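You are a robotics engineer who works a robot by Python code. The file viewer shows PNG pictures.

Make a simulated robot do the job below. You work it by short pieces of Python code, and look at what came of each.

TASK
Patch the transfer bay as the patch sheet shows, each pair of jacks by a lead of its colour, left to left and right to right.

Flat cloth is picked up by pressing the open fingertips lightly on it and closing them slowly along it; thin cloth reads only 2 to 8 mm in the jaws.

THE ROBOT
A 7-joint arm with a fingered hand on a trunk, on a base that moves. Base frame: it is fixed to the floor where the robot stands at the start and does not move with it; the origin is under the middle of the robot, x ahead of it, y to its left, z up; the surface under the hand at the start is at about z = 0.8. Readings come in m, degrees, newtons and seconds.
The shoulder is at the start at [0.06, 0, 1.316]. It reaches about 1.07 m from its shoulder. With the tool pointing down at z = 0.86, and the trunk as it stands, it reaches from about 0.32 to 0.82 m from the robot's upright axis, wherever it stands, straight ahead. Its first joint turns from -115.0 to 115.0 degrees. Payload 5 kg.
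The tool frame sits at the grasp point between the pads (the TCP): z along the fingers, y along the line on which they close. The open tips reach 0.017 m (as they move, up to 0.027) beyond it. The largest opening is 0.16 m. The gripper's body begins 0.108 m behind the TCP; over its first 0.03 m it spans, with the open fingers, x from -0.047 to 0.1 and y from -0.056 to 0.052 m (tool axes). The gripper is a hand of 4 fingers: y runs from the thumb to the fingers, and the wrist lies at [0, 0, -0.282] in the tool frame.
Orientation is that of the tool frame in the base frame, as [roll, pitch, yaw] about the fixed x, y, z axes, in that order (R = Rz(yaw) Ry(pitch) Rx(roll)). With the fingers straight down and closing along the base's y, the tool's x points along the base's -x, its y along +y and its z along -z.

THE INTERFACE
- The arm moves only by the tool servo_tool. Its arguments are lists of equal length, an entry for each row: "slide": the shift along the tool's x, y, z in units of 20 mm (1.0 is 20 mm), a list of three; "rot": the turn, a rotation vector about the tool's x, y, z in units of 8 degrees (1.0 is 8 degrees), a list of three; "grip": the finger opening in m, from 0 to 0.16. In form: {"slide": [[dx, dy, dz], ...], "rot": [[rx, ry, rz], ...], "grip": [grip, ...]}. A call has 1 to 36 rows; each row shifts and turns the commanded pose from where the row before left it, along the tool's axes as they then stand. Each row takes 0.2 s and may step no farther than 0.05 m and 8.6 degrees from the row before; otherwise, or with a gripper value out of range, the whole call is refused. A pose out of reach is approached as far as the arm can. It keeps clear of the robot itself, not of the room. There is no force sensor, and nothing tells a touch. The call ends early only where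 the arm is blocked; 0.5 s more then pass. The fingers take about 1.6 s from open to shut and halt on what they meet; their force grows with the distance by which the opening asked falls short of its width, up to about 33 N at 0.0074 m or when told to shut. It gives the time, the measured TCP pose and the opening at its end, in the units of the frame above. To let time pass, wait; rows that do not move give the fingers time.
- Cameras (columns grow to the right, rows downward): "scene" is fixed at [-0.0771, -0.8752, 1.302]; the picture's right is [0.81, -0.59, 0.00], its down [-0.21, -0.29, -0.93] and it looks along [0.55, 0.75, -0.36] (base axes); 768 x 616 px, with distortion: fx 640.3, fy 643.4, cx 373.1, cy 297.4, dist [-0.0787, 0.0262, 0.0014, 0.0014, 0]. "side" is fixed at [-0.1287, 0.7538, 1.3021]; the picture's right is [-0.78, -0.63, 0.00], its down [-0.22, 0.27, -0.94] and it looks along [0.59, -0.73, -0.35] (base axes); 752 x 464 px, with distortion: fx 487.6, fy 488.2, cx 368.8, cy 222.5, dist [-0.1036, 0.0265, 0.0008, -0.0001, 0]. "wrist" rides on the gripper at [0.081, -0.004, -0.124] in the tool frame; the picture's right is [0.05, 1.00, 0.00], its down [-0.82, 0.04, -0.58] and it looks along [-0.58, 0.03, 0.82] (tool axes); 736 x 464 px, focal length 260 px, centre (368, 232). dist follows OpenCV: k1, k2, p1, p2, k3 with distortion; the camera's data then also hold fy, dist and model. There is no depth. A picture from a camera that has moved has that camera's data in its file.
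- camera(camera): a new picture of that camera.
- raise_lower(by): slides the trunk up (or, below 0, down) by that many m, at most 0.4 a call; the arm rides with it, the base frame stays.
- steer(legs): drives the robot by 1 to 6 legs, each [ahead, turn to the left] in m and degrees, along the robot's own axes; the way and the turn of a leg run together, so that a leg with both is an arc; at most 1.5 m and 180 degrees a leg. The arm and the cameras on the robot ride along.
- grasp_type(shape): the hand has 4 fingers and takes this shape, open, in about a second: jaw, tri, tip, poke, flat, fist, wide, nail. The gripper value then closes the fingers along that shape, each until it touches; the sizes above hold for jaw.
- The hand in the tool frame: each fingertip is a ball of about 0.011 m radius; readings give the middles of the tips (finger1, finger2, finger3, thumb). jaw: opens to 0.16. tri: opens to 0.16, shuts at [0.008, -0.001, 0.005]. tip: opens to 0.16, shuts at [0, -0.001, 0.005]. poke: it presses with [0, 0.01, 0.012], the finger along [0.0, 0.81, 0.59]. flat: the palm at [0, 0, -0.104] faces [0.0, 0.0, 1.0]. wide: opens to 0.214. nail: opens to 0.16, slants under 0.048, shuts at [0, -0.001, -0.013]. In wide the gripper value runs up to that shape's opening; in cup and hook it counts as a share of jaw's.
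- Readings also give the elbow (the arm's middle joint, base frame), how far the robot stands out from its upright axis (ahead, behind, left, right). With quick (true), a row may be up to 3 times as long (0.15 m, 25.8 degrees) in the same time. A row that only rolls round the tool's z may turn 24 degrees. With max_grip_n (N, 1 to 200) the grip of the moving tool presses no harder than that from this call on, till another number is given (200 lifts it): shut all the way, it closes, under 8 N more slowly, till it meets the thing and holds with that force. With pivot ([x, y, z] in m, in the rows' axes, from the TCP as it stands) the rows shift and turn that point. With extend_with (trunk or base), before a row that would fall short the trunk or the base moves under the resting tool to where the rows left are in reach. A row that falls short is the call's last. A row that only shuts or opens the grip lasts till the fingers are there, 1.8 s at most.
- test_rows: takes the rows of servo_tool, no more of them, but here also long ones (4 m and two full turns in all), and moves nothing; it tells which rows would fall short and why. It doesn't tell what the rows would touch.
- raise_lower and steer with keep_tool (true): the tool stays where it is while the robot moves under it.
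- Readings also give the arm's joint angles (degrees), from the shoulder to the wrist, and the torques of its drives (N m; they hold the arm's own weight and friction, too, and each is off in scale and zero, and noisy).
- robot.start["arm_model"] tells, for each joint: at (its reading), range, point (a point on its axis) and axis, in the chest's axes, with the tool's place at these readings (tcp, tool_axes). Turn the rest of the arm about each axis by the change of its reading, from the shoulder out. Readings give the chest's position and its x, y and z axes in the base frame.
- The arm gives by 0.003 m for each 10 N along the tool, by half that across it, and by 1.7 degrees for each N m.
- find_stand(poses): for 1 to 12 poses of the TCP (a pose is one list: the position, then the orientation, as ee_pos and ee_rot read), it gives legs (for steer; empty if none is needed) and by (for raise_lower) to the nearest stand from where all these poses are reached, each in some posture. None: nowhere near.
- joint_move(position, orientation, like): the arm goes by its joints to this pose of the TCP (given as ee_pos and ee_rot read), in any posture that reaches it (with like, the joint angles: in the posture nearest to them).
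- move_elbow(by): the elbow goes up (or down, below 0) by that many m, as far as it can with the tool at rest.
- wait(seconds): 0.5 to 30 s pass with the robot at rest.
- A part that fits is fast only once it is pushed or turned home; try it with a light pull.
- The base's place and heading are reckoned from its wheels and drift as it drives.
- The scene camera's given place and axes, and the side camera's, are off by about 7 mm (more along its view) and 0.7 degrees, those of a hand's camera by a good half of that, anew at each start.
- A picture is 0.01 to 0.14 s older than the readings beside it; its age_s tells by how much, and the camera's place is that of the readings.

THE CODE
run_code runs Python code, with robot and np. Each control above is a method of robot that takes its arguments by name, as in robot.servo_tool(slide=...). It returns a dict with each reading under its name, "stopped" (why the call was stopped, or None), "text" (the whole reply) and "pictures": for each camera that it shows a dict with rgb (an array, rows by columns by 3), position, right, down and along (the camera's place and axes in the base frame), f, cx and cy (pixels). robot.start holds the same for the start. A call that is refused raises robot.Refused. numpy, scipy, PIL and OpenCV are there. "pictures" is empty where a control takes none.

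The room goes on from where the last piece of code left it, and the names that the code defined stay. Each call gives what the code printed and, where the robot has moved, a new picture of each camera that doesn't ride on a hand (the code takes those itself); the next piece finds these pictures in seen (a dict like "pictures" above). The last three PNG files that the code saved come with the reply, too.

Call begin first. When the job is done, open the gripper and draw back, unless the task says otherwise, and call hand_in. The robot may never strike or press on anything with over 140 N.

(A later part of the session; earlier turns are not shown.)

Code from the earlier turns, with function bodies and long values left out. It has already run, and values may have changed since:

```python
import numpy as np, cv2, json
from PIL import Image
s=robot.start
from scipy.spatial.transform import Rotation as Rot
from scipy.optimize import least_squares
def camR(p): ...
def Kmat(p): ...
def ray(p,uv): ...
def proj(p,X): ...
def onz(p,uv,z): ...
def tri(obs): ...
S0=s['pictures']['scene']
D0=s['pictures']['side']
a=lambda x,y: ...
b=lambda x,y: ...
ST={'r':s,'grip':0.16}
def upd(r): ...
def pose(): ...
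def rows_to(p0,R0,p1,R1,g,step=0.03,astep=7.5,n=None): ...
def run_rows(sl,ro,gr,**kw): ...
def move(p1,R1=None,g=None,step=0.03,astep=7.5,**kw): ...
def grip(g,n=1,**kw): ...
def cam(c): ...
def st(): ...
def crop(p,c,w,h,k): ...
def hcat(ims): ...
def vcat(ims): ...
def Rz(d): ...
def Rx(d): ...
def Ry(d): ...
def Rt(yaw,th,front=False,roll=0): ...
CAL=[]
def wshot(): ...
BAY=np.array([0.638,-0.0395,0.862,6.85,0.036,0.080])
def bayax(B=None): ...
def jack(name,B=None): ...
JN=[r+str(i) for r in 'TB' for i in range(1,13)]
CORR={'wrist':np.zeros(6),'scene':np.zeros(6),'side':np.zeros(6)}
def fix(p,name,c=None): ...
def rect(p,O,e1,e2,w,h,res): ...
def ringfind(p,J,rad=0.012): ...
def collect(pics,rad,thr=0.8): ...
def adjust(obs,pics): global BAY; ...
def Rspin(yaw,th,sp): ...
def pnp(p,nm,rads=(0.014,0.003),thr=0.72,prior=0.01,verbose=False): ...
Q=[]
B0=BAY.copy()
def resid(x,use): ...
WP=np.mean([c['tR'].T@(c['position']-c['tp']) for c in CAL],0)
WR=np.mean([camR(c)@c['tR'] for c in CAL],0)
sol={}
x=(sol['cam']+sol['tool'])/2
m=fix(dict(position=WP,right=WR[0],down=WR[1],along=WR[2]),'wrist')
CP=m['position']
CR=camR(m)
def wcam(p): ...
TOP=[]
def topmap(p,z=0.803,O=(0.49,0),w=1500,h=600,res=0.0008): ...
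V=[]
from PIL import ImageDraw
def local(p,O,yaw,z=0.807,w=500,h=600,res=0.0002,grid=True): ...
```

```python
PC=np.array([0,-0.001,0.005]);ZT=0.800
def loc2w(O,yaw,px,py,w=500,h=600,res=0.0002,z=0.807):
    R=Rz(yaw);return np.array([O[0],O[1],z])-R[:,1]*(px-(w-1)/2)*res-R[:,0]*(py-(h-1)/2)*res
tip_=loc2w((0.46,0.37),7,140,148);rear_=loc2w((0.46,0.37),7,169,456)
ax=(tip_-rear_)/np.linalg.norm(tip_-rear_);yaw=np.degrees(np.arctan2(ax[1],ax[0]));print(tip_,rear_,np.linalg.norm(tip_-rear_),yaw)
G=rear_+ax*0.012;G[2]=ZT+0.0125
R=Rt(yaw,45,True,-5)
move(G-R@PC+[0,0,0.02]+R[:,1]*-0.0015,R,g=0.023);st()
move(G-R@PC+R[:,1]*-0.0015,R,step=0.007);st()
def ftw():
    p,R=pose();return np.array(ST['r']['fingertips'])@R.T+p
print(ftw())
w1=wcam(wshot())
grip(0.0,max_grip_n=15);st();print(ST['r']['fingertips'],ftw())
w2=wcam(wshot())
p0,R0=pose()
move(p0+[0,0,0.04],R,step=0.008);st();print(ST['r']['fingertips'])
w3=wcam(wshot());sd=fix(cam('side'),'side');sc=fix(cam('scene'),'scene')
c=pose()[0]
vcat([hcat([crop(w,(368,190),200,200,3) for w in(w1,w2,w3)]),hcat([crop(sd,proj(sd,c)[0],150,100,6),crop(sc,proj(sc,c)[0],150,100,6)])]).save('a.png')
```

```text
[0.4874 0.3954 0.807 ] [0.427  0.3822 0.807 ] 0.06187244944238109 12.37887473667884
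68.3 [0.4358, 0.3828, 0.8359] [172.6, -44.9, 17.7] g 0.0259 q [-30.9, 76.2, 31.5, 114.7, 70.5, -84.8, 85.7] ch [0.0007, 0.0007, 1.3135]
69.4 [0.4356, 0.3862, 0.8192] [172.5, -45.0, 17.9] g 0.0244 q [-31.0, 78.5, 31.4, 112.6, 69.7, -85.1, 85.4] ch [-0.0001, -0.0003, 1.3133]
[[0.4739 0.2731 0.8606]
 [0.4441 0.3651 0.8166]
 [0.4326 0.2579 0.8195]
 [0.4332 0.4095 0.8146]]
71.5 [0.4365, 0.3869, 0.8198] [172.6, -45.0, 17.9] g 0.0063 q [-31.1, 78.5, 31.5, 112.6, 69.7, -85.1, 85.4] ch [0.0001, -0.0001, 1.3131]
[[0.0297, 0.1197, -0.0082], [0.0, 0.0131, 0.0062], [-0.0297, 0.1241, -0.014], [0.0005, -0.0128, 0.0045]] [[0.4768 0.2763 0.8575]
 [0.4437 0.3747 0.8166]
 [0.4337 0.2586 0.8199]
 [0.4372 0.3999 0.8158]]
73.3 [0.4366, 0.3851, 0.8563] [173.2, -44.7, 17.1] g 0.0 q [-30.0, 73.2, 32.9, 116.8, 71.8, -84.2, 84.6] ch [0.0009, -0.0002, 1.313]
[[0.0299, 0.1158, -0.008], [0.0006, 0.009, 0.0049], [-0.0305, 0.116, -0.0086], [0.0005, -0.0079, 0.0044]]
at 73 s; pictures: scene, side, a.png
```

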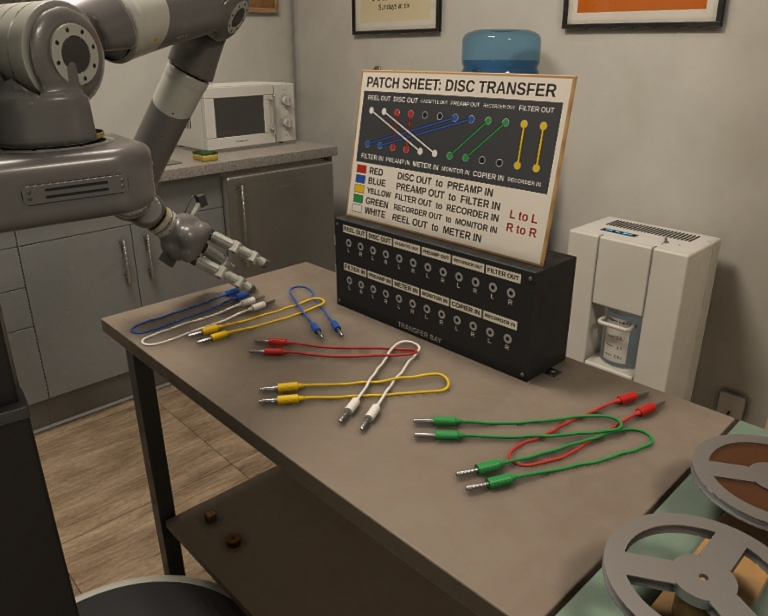

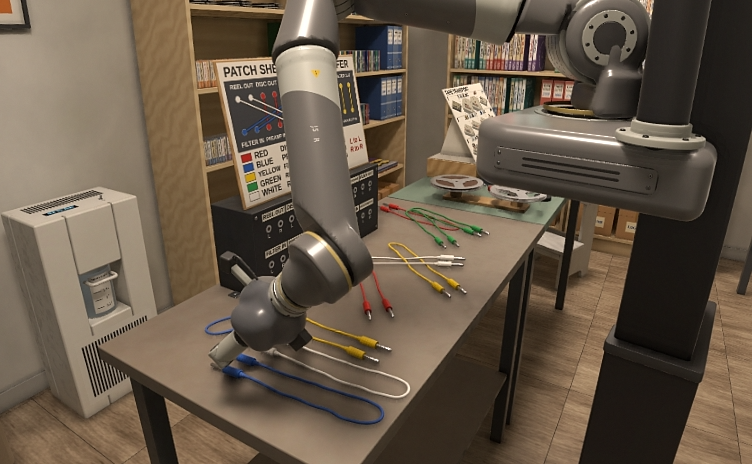

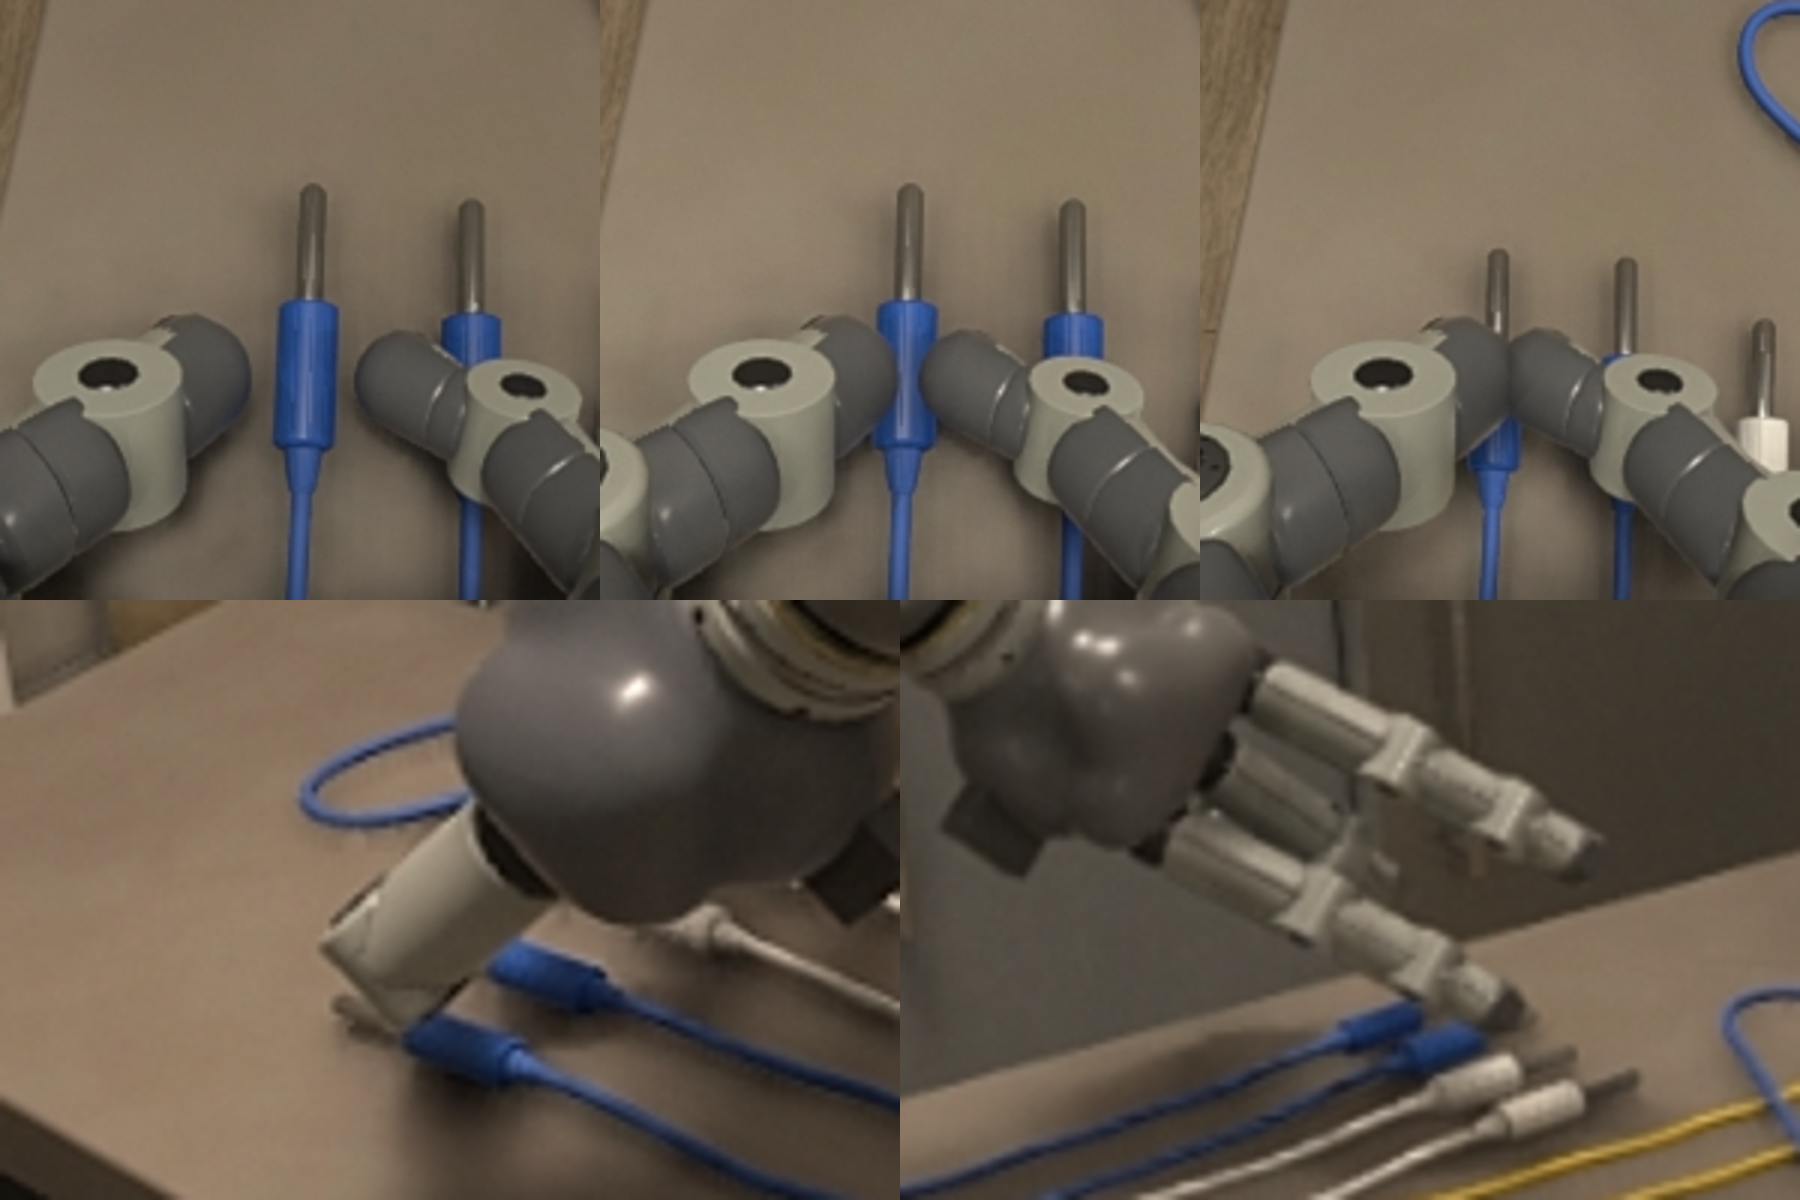

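```python
CMD=list(pose())
def sync(k=0.3):
    p,R=pose();CMD[0]=CMD[0]+k*(p-CMD[0]);CMD[1]=CMD[1]@Rot.from_rotvec(k*Rot.from_matrix(CMD[1].T@R).as_rotvec()).as_matrix()
def err():
    p,R=pose();return (p-CMD[0])*1000,np.degrees(Rot.from_matrix(R@CMD[1].T).as_rotvec())
def move(p1,R1=None,g=None,step=0.03,astep=7.5,k=0.0,**kw):
    p0,R0=CMD
    if R1 is None:R1=R0
    if g is not None: ST['grip']=g
    p1=np.array(p1,float)
    r=run_rows(*rows_to(p0,R0,p1,R1,ST['grip'],step,astep),**kw)
    CMD[:]=[p1,R1]
    e,ea=err()
    if r.get('stopped') or np.linalg.norm(e)>12 or np.linalg.norm(ea)>5:
        print('!! off',e,ea,r['text'][:300] if not r.get('stopped') else '');CMD[:]=list(pose());return False
    if k: sync(k)
    return True
R=Rt(yaw,25,True,0)
G=rear_+ax*0.011
grip(0.022)
for i,dz in enumerate([0.05,0.04,0.035,0.03,0.025]):
    G[2]=ZT+dz;move(G-R@PC-R[:,1]*0.0015,R,k=1/(i+2));print(dz,*err())
for dz in [0.020,0.017,0.015,0.014,0.013,0.012,0.011,0.010]:
    G[2]=ZT+dz;move(G-R@PC-R[:,1]*0.0015,R);print(dz,*err(),ftw()[:,2],ST['r']['joint torques'],ST['r']['grip_width'])
w1=wcam(wshot());sd=fix(cam('side'),'side');sc=fix(cam('scene'),'scene');c=pose()[0]
hcat([crop(w1,(368,190),200,200,3),crop(sd,proj(sd,c)[0],100,100,6),crop(sc,proj(sc,c)[0],100,100,6)]).save('a.png')
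```

```text
0.05 [-0.1222  0.2705 -0.6158] [ 0.0124  0.1562 -0.0684]
0.04 [-0.0295 -0.306   0.2456] [ 0.0756  0.2212 -0.0632]
0.035 [-0.4832 -0.0442 -0.3987] [-0.1489  0.0441 -0.0474]
0.03 [-0.2755  0.0328 -0.4252] [-0.1589  0.047  -0.0506]
0.025 [ 0.9631 -0.2992 -0.1096] [-0.2213 -0.0486 -0.0881]
0.02 [-1.3443  0.141   0.9685] [ 0.1523 -0.2739 -0.1364] [0.8512 0.8202 0.8255 0.822 ] [1.34, -24.33, 8.35, -0.36, -0.33, -0.62, -0.02] 0.0217
0.017 [-0.5443  0.141  -0.0315] [ 0.2617 -0.3525 -0.1937] [0.847  0.8162 0.8213 0.818 ] [0.72, -23.26, 8.66, -0.88, -0.37, -0.38, -0.07] 0.0217
0.015 [0.4557 0.441  0.6685] [ 0.262  -0.3523 -0.0937] [0.8457 0.8149 0.82   0.8169] [0.85, -23.61, 8.23, 0.25, -0.31, -0.36, 0.04] 0.0219
0.014 [0.4557 0.541  1.4685] [ 0.2617 -0.3525 -0.1937] [0.8455 0.8147 0.8198 0.8167] [0.54, -22.27, 7.53, -0.26, -0.18, -0.18, -0.08] 0.0219
0.013 [-0.0443  1.641   1.3685] [ 0.5483 -0.3923  0.0344] [0.8439 0.8135 0.818  0.8157] [0.91, -21.26, 7.8, 0.33, -0.11, 0.03, 0.0] 0.0215
0.012 [-0.0443  1.941   2.2685] [ 0.3963 -0.119  -0.2092] [0.8439 0.8134 0.8183 0.8155] [0.61, -20.3, 7.28, 0.51, 0.21, 0.37, -0.14] 0.0212
0.011 [0.0557 1.541  3.0685] [ 0.5057 -0.1977 -0.1664] [0.8435 0.8132 0.8178 0.8154] [0.22, -18.44, 5.99, 0.72, 0.34, 0.45, -0.07] 0.0219
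0.01 [-0.0443  1.841   4.0685] [ 0.792  -0.2381 -0.0382] [0.8429 0.8118 0.8172 0.8155] [1.12, -18.44, 6.24, 1.01, 0.27, 0.68, -0.15] 0.0225
at 82 s; pictures: scene, side, a.png
```

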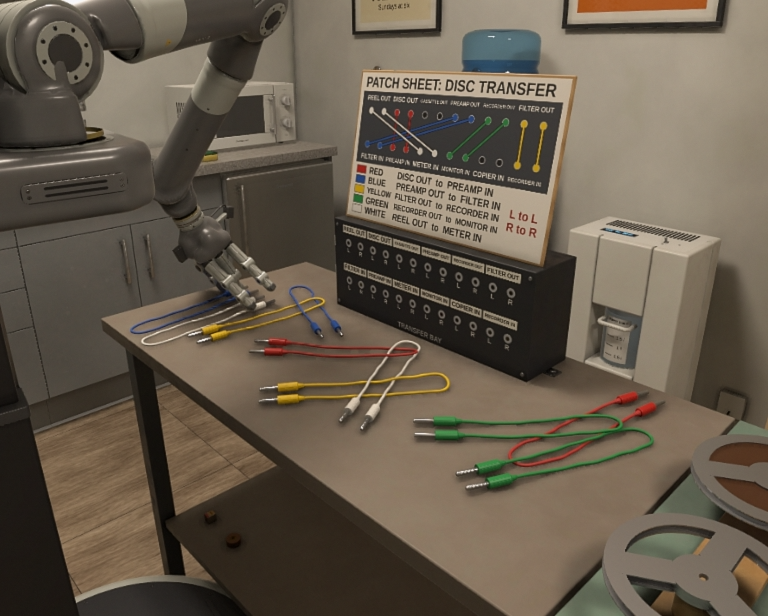

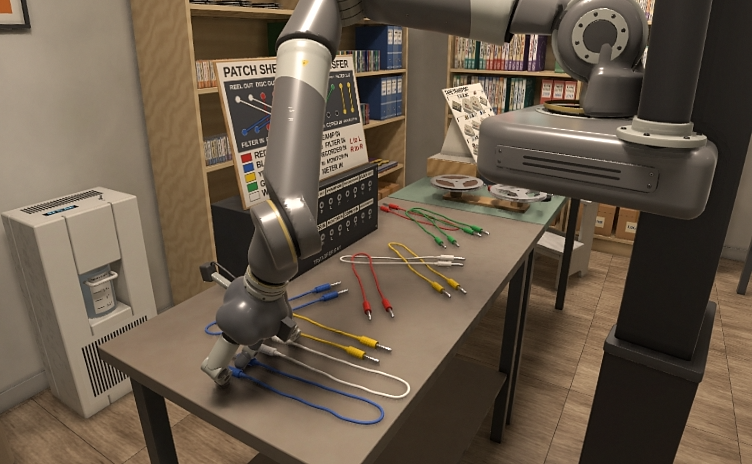

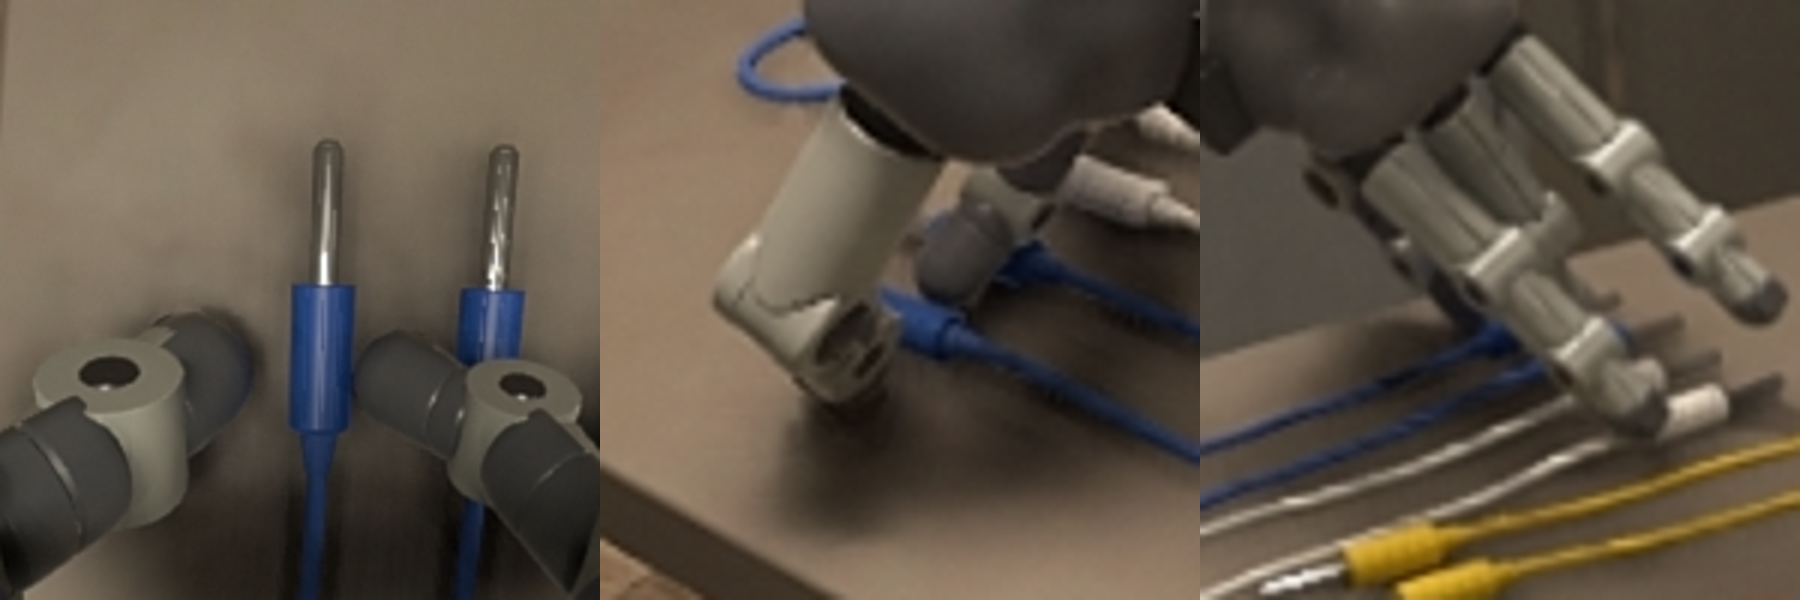

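```python
G[2]=ZT+0.013;move(G-R@PC+R[:,1]*0.0005,R)
grip(0.0,max_grip_n=5);print(*err(),ST['r']['fingertips'],ftw()[:,2],ST['r']['grip_width'])
w2=wcam(wshot())
for dz in(0.016,0.02,0.03,0.05):
    G[2]=ZT+dz;move(G-R@PC+R[:,1]*0.0005,R,step=0.008);print(dz,*err(),ST['r']['fingertips'],ST['r']['grip_width'])
w1=wcam(wshot());sd=fix(cam('side'),'side');sc=fix(cam('scene'),'scene');c=pose()[0]
hcat([crop(w2,(368,190),200,200,3),crop(w1,(368,190),200,200,3),crop(sd,proj(sd,c)[0],100,100,6)]).save('a.png')
```

```text
[-0.9731  2.1945  3.6685] [ 0.485  -0.099   0.0332] [[0.0304, 0.1214, -0.0104], [0.0, 0.0141, 0.0065], [-0.0298, 0.1206, -0.0119], [-0.0004, -0.0141, 0.0034]] [0.8426 0.8152 0.8183 0.8181] 0.0056
0.016 [-0.7731 -0.6055  1.7685] [-0.5979 -0.2337 -0.2753] [[0.0301, 0.1085, -0.0016], [0.0, 0.0141, 0.0065], [-0.0303, 0.116, -0.0069], [-0.0004, -0.0141, 0.0034]] 0.0056
0.02 [ 0.4269 -0.7055 -0.5315] [ 0.0213 -0.0977 -0.1789] [[0.0301, 0.1048, -0.0003], [0.0, 0.0141, 0.0065], [-0.0308, 0.1053, -0.0017], [-0.0004, -0.0141, 0.0034]] 0.0043
0.03 [-0.0731  0.2945  0.0685] [ 0.1098 -0.0784 -0.1365] [[0.0299, 0.1218, -0.0122], [0.0004, 0.0105, 0.0068], [-0.0305, 0.1224, -0.0116], [0.0006, -0.0109, 0.004]] 0.0
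0.05 [-0.3731  1.2945 -1.1315] [ 0.1098 -0.0784 -0.1365] [[0.0304, 0.1083, -0.0017], [0.0002, 0.0092, 0.007], [-0.0304, 0.11, -0.0028], [0.0, -0.0091, 0.0045]] 0.0
at 88 s; pictures: scene, side, a.png
```

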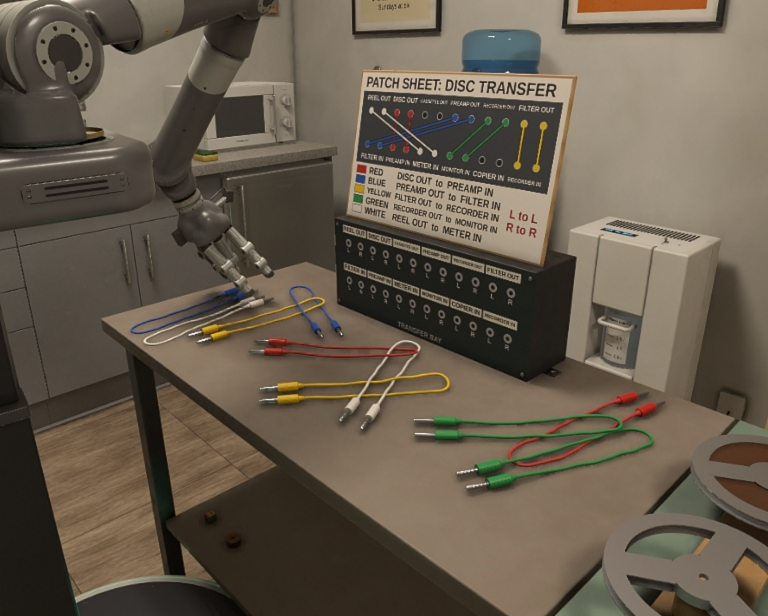

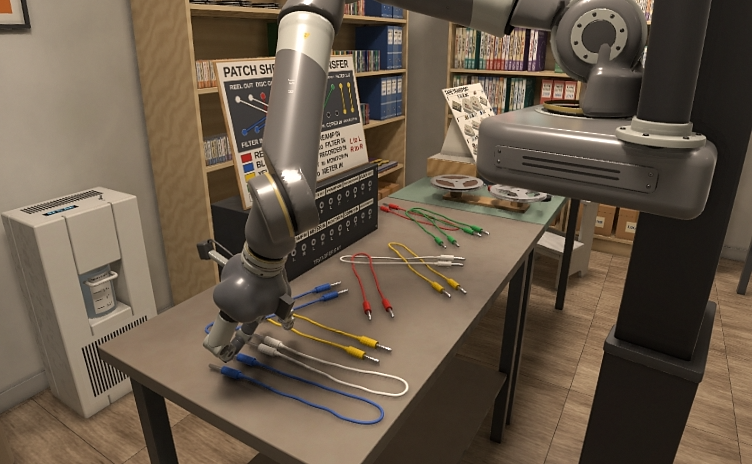

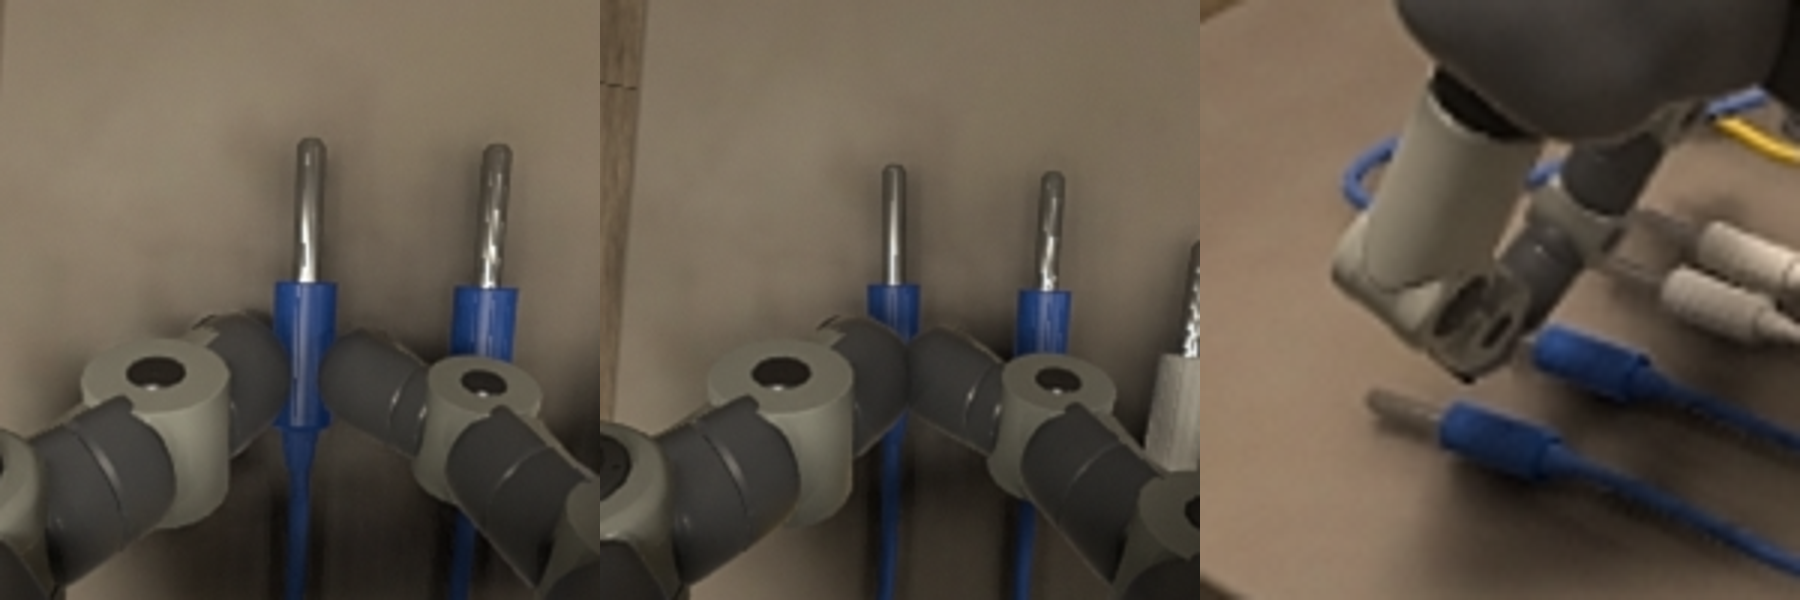

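```python
grip(0.03,max_grip_n=200)
move([0.47,0.37,0.95],Rt(7,10,True));move([0.50,0.0,1.0],Rt(7,0,True));move([0.42,-0.35,1.08],Rt(30,0,True));move([0.13,-0.60,1.20],Rt(54,0,True),k=0.3);st()
ims=[]
def sideview(p,w=600,h=400,res=0.0003):
    P,R=pose();return Image.fromarray(rect(p,P-R[:,2]*0.025,R[:,1],R[:,2],w,h,res))
def mark(im,res=0.0003):
    d=ImageDraw.Draw(im);w,h=im.size
    for f in np.array(ST['r']['fingertips'])[[1,3]]:
        x_,y_=w/2+f[1]/res,h/2+(f[2]+0.025)/res;r_=0.011/res
        d.ellipse((x_-r_,y_-r_,x_+r_,y_+r_),outline=(255,255,0))
    for i in range(-9,10):
        for j in range(-8,4):
            x_,y_=w/2+i*0.01/res,h/2+(j*0.01+0.025)/res;d.ellipse((x_-1,y_-1,x_+1,y_+1),fill=(0,255,255) if i or j else (255,0,0))
    return im
for sh,gs in(('tip',(0.04,0.022,0.012)),('nail',(0.04,0.024,0.012))):
    upd(robot.grasp_type(shape=sh));row=[]
    for g in gs:
        grip(g);upd(robot.wait(seconds=1));print(sh,g,ST['r']['grip_width'],ST['r']['fingertips'])
        row.append(mark(sideview(fix(cam('scene'),'scene'))))
    ims.append(hcat(row))
vcat(ims).save('a.png')
```

```text
!! off [ 99.8  86.8 -46.2] [-0.  -0.  -8.5] time: 98.5
ee_pos: [0.2298, -0.5132, 1.1538]
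ee_rot: [180.0, 0.0, 45.5]
grip_width: 0.0299
shape: tip
fingertips: [[0.0304, 0.1248, -0.0146], [-0.0003, 0.0247, 0.0061], [-0.0306, 0.1231, -0.0127], [0.0, -0.0282, 0.004]]
joint angles: [112.9, 38.1, 55.4, 101.7, 163.5, -70.2, -160.3]
joint torques: [0
98.5 [0.2298, -0.5132, 1.1538] [180.0, 0.0, 45.5] g 0.0299 q [112.9, 38.1, 55.4, 101.7, 163.5, -70.2, -160.3] ch [0.0003, 0.0004, 1.3148]
tip 0.04 0.0401 [[0.0304, 0.1249, -0.0149], [0.0, 0.0303, 0.006], [-0.0309, 0.1253, -0.0147], [-0.0002, -0.032, 0.0042]]
tip 0.022 0.0211 [[0.0298, 0.1239, -0.0152], [-0.0004, 0.0209, 0.0066], [-0.0301, 0.1199, -0.0101], [-0.0004, -0.023, 0.0042]]
tip 0.012 0.0111 [[0.03, 0.1236, -0.0152], [0.0, 0.0161, 0.0053], [-0.0298, 0.125, -0.0149], [0.0001, -0.0178, 0.0037]]
nail 0.04 0.0392 [[0.0294, 0.1222, -0.0123], [0.0002, 0.0295, -0.0118], [-0.0303, 0.1208, -0.0117], [0.0005, -0.0333, -0.0138]]
nail 0.024 0.0242 [[0.0301, 0.1255, -0.0153], [-0.0003, 0.0231, -0.0117], [-0.0308, 0.125, -0.0157], [0.0001, -0.0257, -0.0139]]
nail 0.012 0.0103 [[0.0296, 0.1237, -0.0147], [-0.0003, 0.0163, -0.012], [-0.0294, 0.1239, -0.0147], [-0.0003, -0.0175, -0.0144]]
at 117 s; pictures: scene, side, a.png
```

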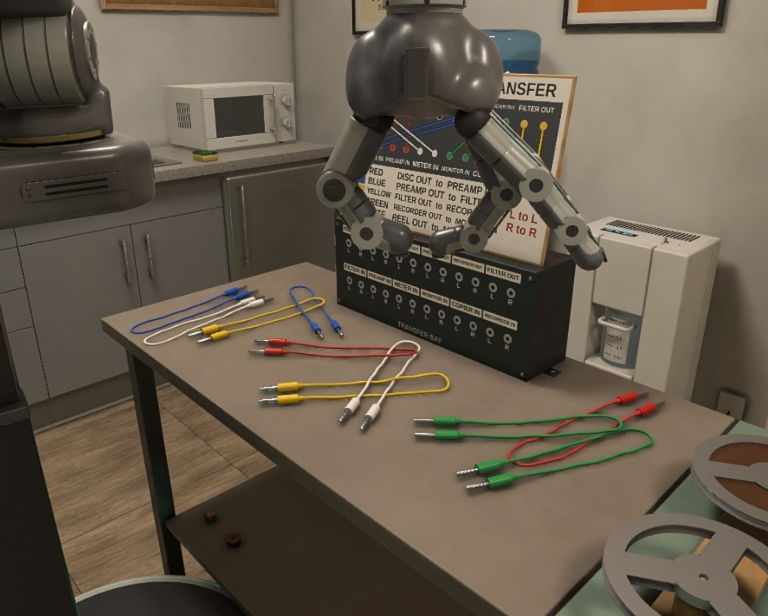

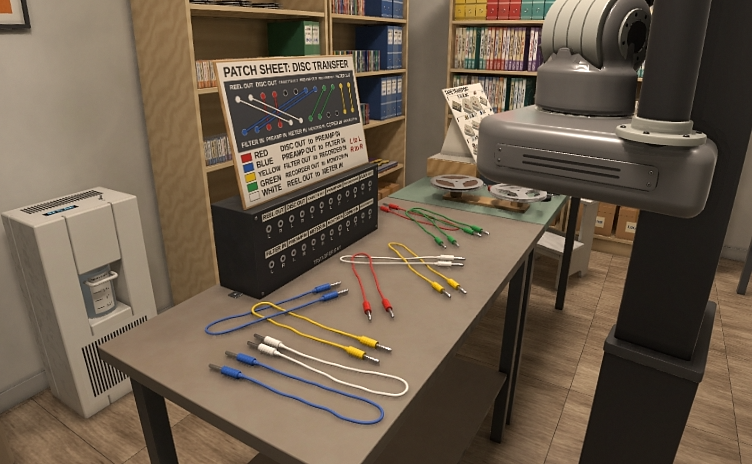

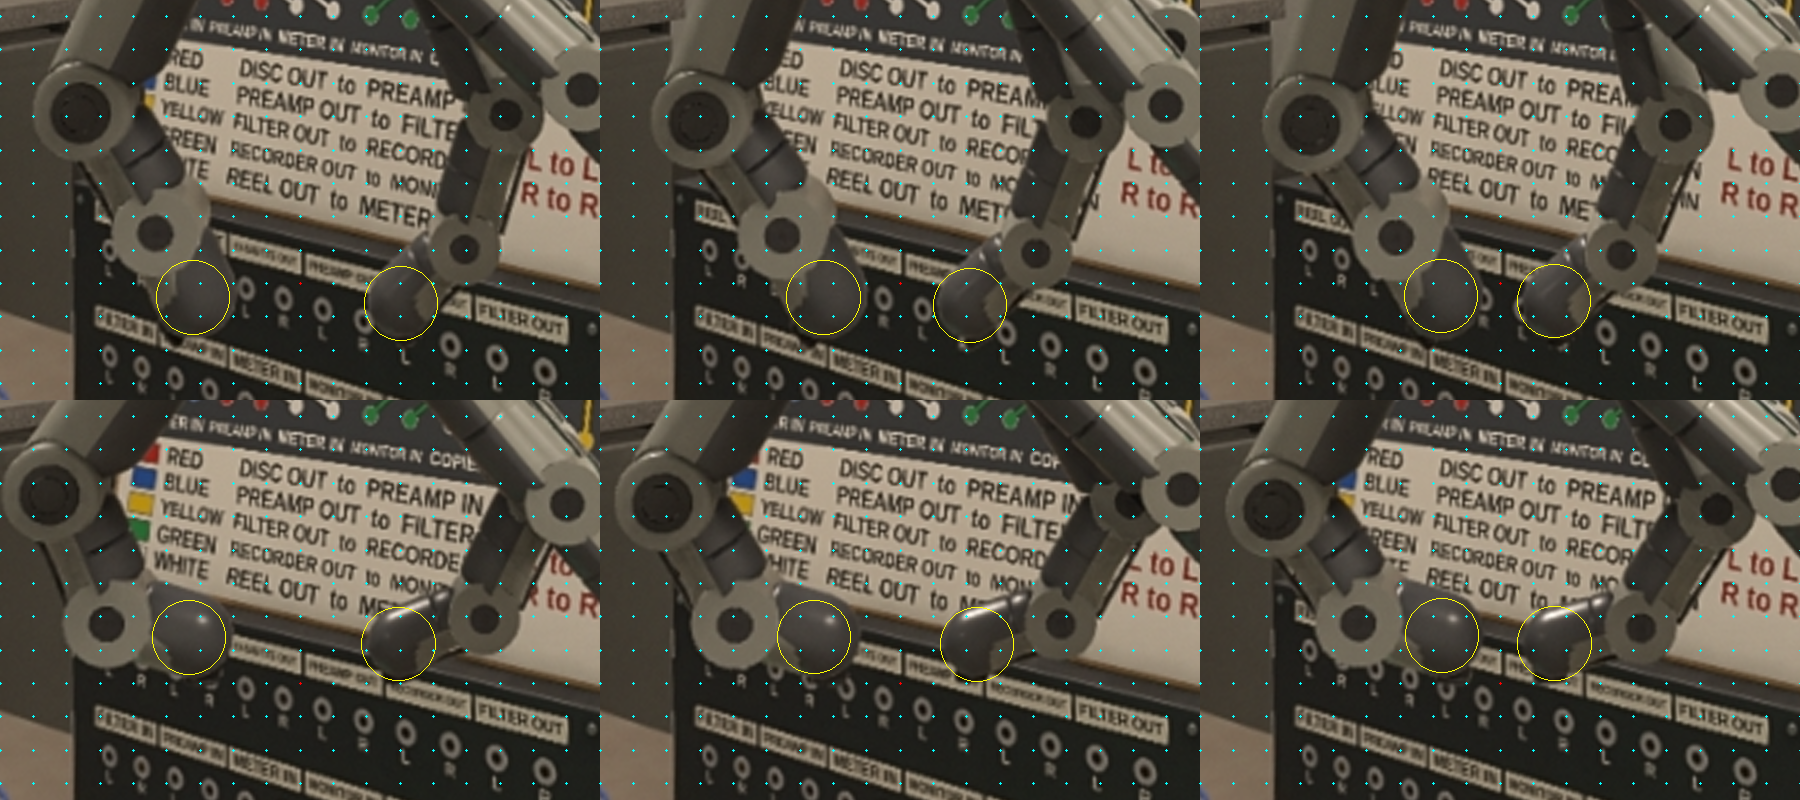

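```python
AM=s['arm_model'];AX=np.array(AM['axis']);AX/=np.linalg.norm(AX,axis=1)[:,None];PT=np.array(AM['point']);Q0=np.array(AM['at']);RG=np.array(AM['range'])
def fk(q,ch=None):
    ch=np.array(ST['r']['chest position']) if ch is None else ch
    R=np.eye(3);t=np.zeros(3);pts=[]
    for i in range(7):
        pts.append(R@PT[i]+t+ch)
        Ri=Rot.from_rotvec(AX[i]*np.radians(q[i]-Q0[i])).as_matrix()
        t=R@(PT[i]-Ri@PT[i])+t;R=R@Ri
    return R@np.array(AM['tcp'])+t+ch,R@np.array(AM['tool_axes']).T,np.array(pts)
print(fk(ST['r']['joint angles'])[:2],pose())
def ik(p,R,q0,w=0.0003):
    q0=np.clip(np.array(q0,float),RG[:,0]+1,RG[:,1]-1)
    def f(q):
        P,Rr,_=fk(q);return np.r_[(P-p)*3,Rot.from_matrix(Rr@R.T).as_rotvec(),(q-q0)*w*0.3]
    o=least_squares(f,q0,bounds=(RG[:,0],RG[:,1]));return o.x,np.linalg.norm(o.fun[:6])
def jm(p,R,like=None):
    kw={} if like is None else dict(like=[float(v) for v in like])
    r=upd(robot.joint_move(position=[float(v) for v in p],orientation=Rot.from_matrix(R).as_euler('xyz',degrees=True).tolist(),**kw))
    CMD[:]=[np.array(p,float),R];print('jm',*err(),r['joint angles']);return r
P=np.array([0.28,-0.63,1.2]);R=Rt(35,0,True)
q,e=ik(P,R,[90,40,30,100,0,45,0]);print(q,e)
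jm(P,R,q)
ims=[]
for sh,gs in(('tip',(0.022,0.012,0.004)),('nail',(0.024,0.012,0.0))):
    upd(robot.grasp_type(shape=sh));row=[]
    for g in gs:
        grip(g);upd(robot.wait(seconds=1));print(sh,g,ST['r']['grip_width'],ST['r']['fingertips'])
        row.append(mark(sideview(fix(cam('scene'),'scene'),600,450,0.0002),0.0002))
    ims.append(hcat(row))
vcat(ims).save('a.png')
```

```text
(array([ 0.2293, -0.5132,  1.1534]), array([[ 0.7021,  0.7121,  0.0004],
       [ 0.7121, -0.7021, -0.0009],
       [-0.0004,  0.0009, -1.    ]])) (array([ 0.2298, -0.513 ,  1.1537]), array([[ 0.7009,  0.7133, -0.0012],
       [ 0.7132, -0.7009, -0.0012],
       [-0.0017,  0.    , -1.    ]]))
[ 80.4005  42.1925  16.5607  68.8416 -35.8263  83.667  -33.1444] 0.0001103786200517052
jm [ 0.7  0.9 -0.5] [ 0.0904 -0.303   0.0997] [79.0, 41.8, 14.0, 69.1, -33.5, 83.2, -34.3]
tip 0.022 0.0224 [[0.0299, 0.1252, -0.0148], [0.0002, 0.021, 0.0067], [-0.0293, 0.1251, -0.0144], [0.0001, -0.024, 0.0036]]
tip 0.012 0.0127 [[0.03, 0.1217, -0.0121], [-0.0002, 0.0152, 0.006], [-0.0298, 0.125, -0.0154], [-0.0006, -0.0185, 0.0041]]
tip 0.004 0.0034 [[0.0292, 0.1234, -0.0136], [-0.0003, 0.0117, 0.0054], [-0.03, 0.1254, -0.0158], [0.0002, -0.0134, 0.004]]
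nail 0.024 0.0238 [[0.0306, 0.1256, -0.0154], [-0.0001, 0.0212, -0.0113], [-0.0307, 0.1248, -0.0147], [-0.0002, -0.0254, -0.0138]]
nail 0.012 0.0115 [[0.0301, 0.1237, -0.0149], [-0.0004, 0.0159, -0.011], [-0.0307, 0.1248, -0.0147], [0.0001, -0.0193, -0.014]]
nail 0.0 0.0001 [[0.0297, 0.0971, 0.0044], [0.0005, 0.0067, -0.0115], [-0.0308, 0.1048, 0.0019], [-0.0003, -0.0104, -0.0153]]
at 143 s; pictures: scene, side, a.png
```

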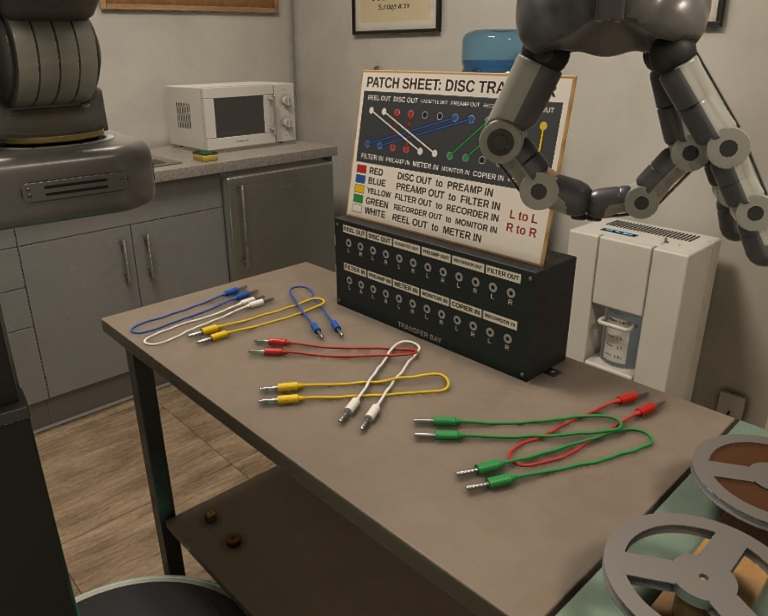

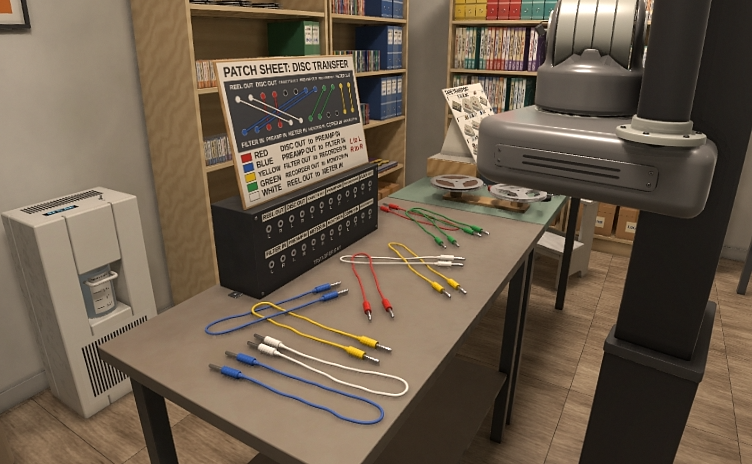

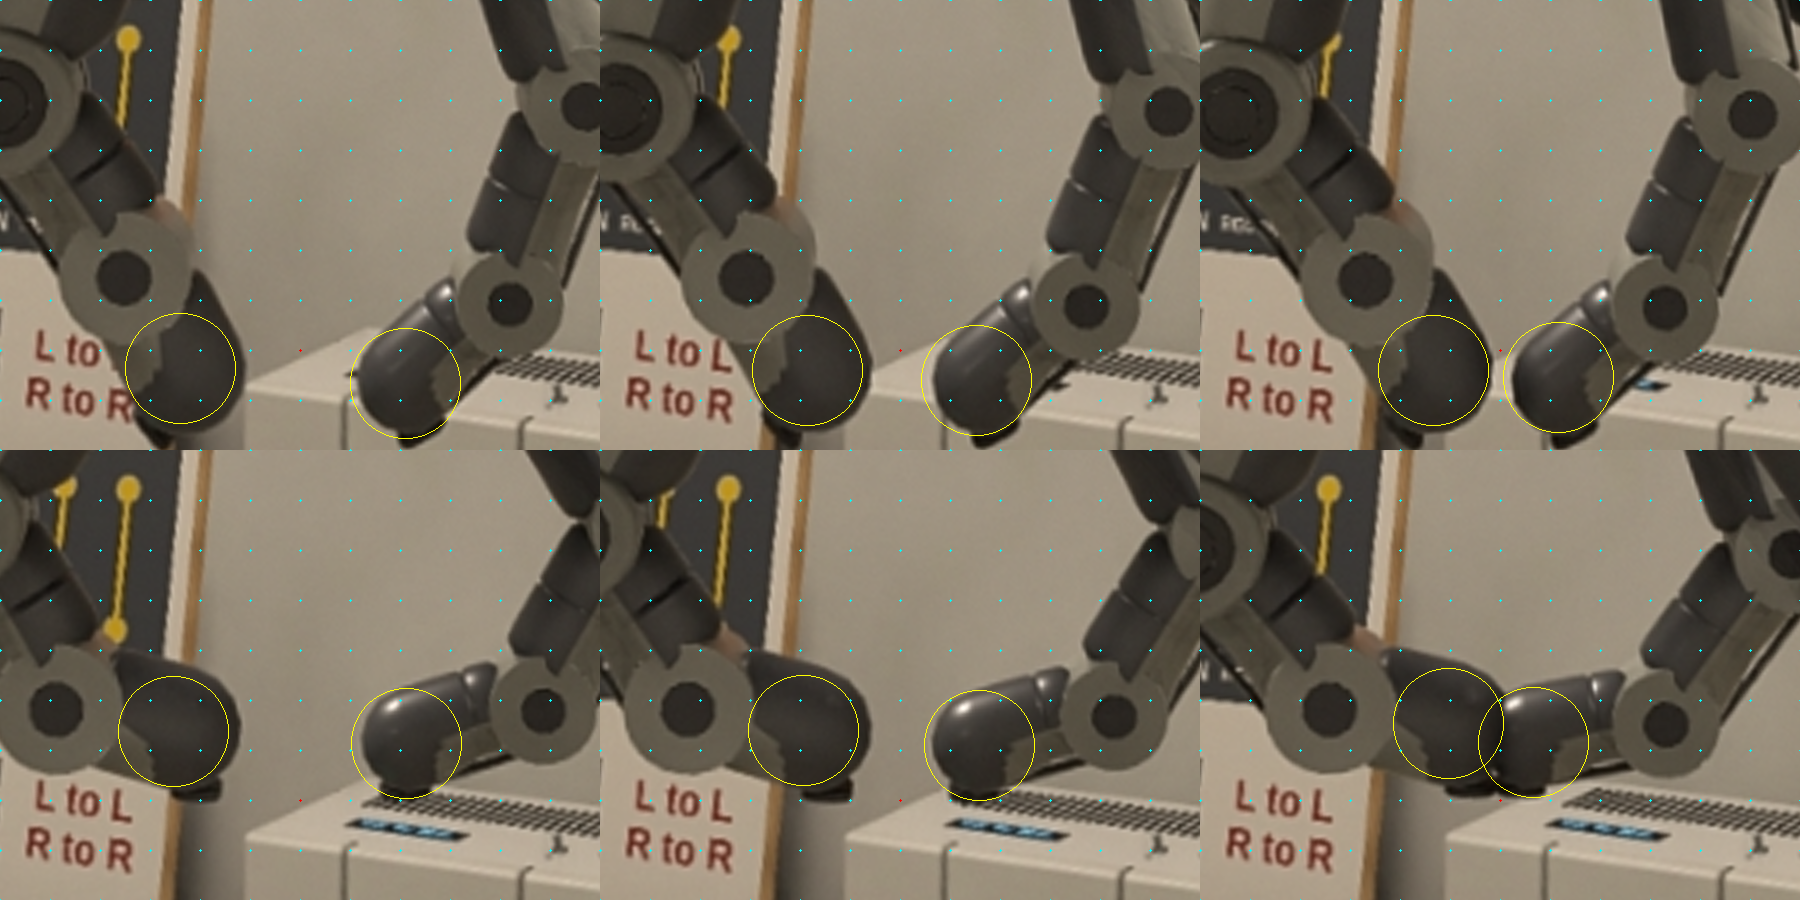

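```python
grip(0.024);upd(robot.grasp_type(shape='tip'));grip(0.024)
P=np.array([0.45,-0.3,1.08]);R=Rt(20,0,True);move(P,R)
P=np.array([0.44,0.36,0.97]);R=Rt(12,0,True)
q,e=ik(P,R,[0,40,30,115,0,30,0]);print(q,e)
move([0.45,0.0,1.05],Rt(15,0,True));st()
jm(P,R,q)
move([0.44,0.385,0.86],Rt(12,10,True),k=0.3);w=wcam(wshot());st()
hcat([local(w,(0.45,0.385),12),Image.fromarray(w['rgb'])]).save('a.png')
```

```text
[-55.4266  43.7885 -14.7713 107.0809  10.2856  36.6619  96.2932] 0.00012126480412571249
154.1 [0.4507, 0.0009, 1.0493] [179.6, 0.0, 15.4] g 0.0236 q [15.7, 21.8, 17.5, 131.9, -23.0, 32.3, 80.1] ch [0.0002, 0.0005, 1.3149]
jm [-0.6  0.   0. ] [-0.1395  0.1747  0.1002] [-55.1, 44.0, -14.5, 106.8, 10.1, 36.8, 96.2]
159.8 [0.4399, 0.3855, 0.8601] [-180.0, -9.8, 12.1] g 0.0236 q [-59.6, 57.0, -13.1, 106.0, 20.4, 12.8, 104.8] ch [-0.0006, 0.0005, 1.3153]
at 160 s; pictures: scene, side, a.png
```

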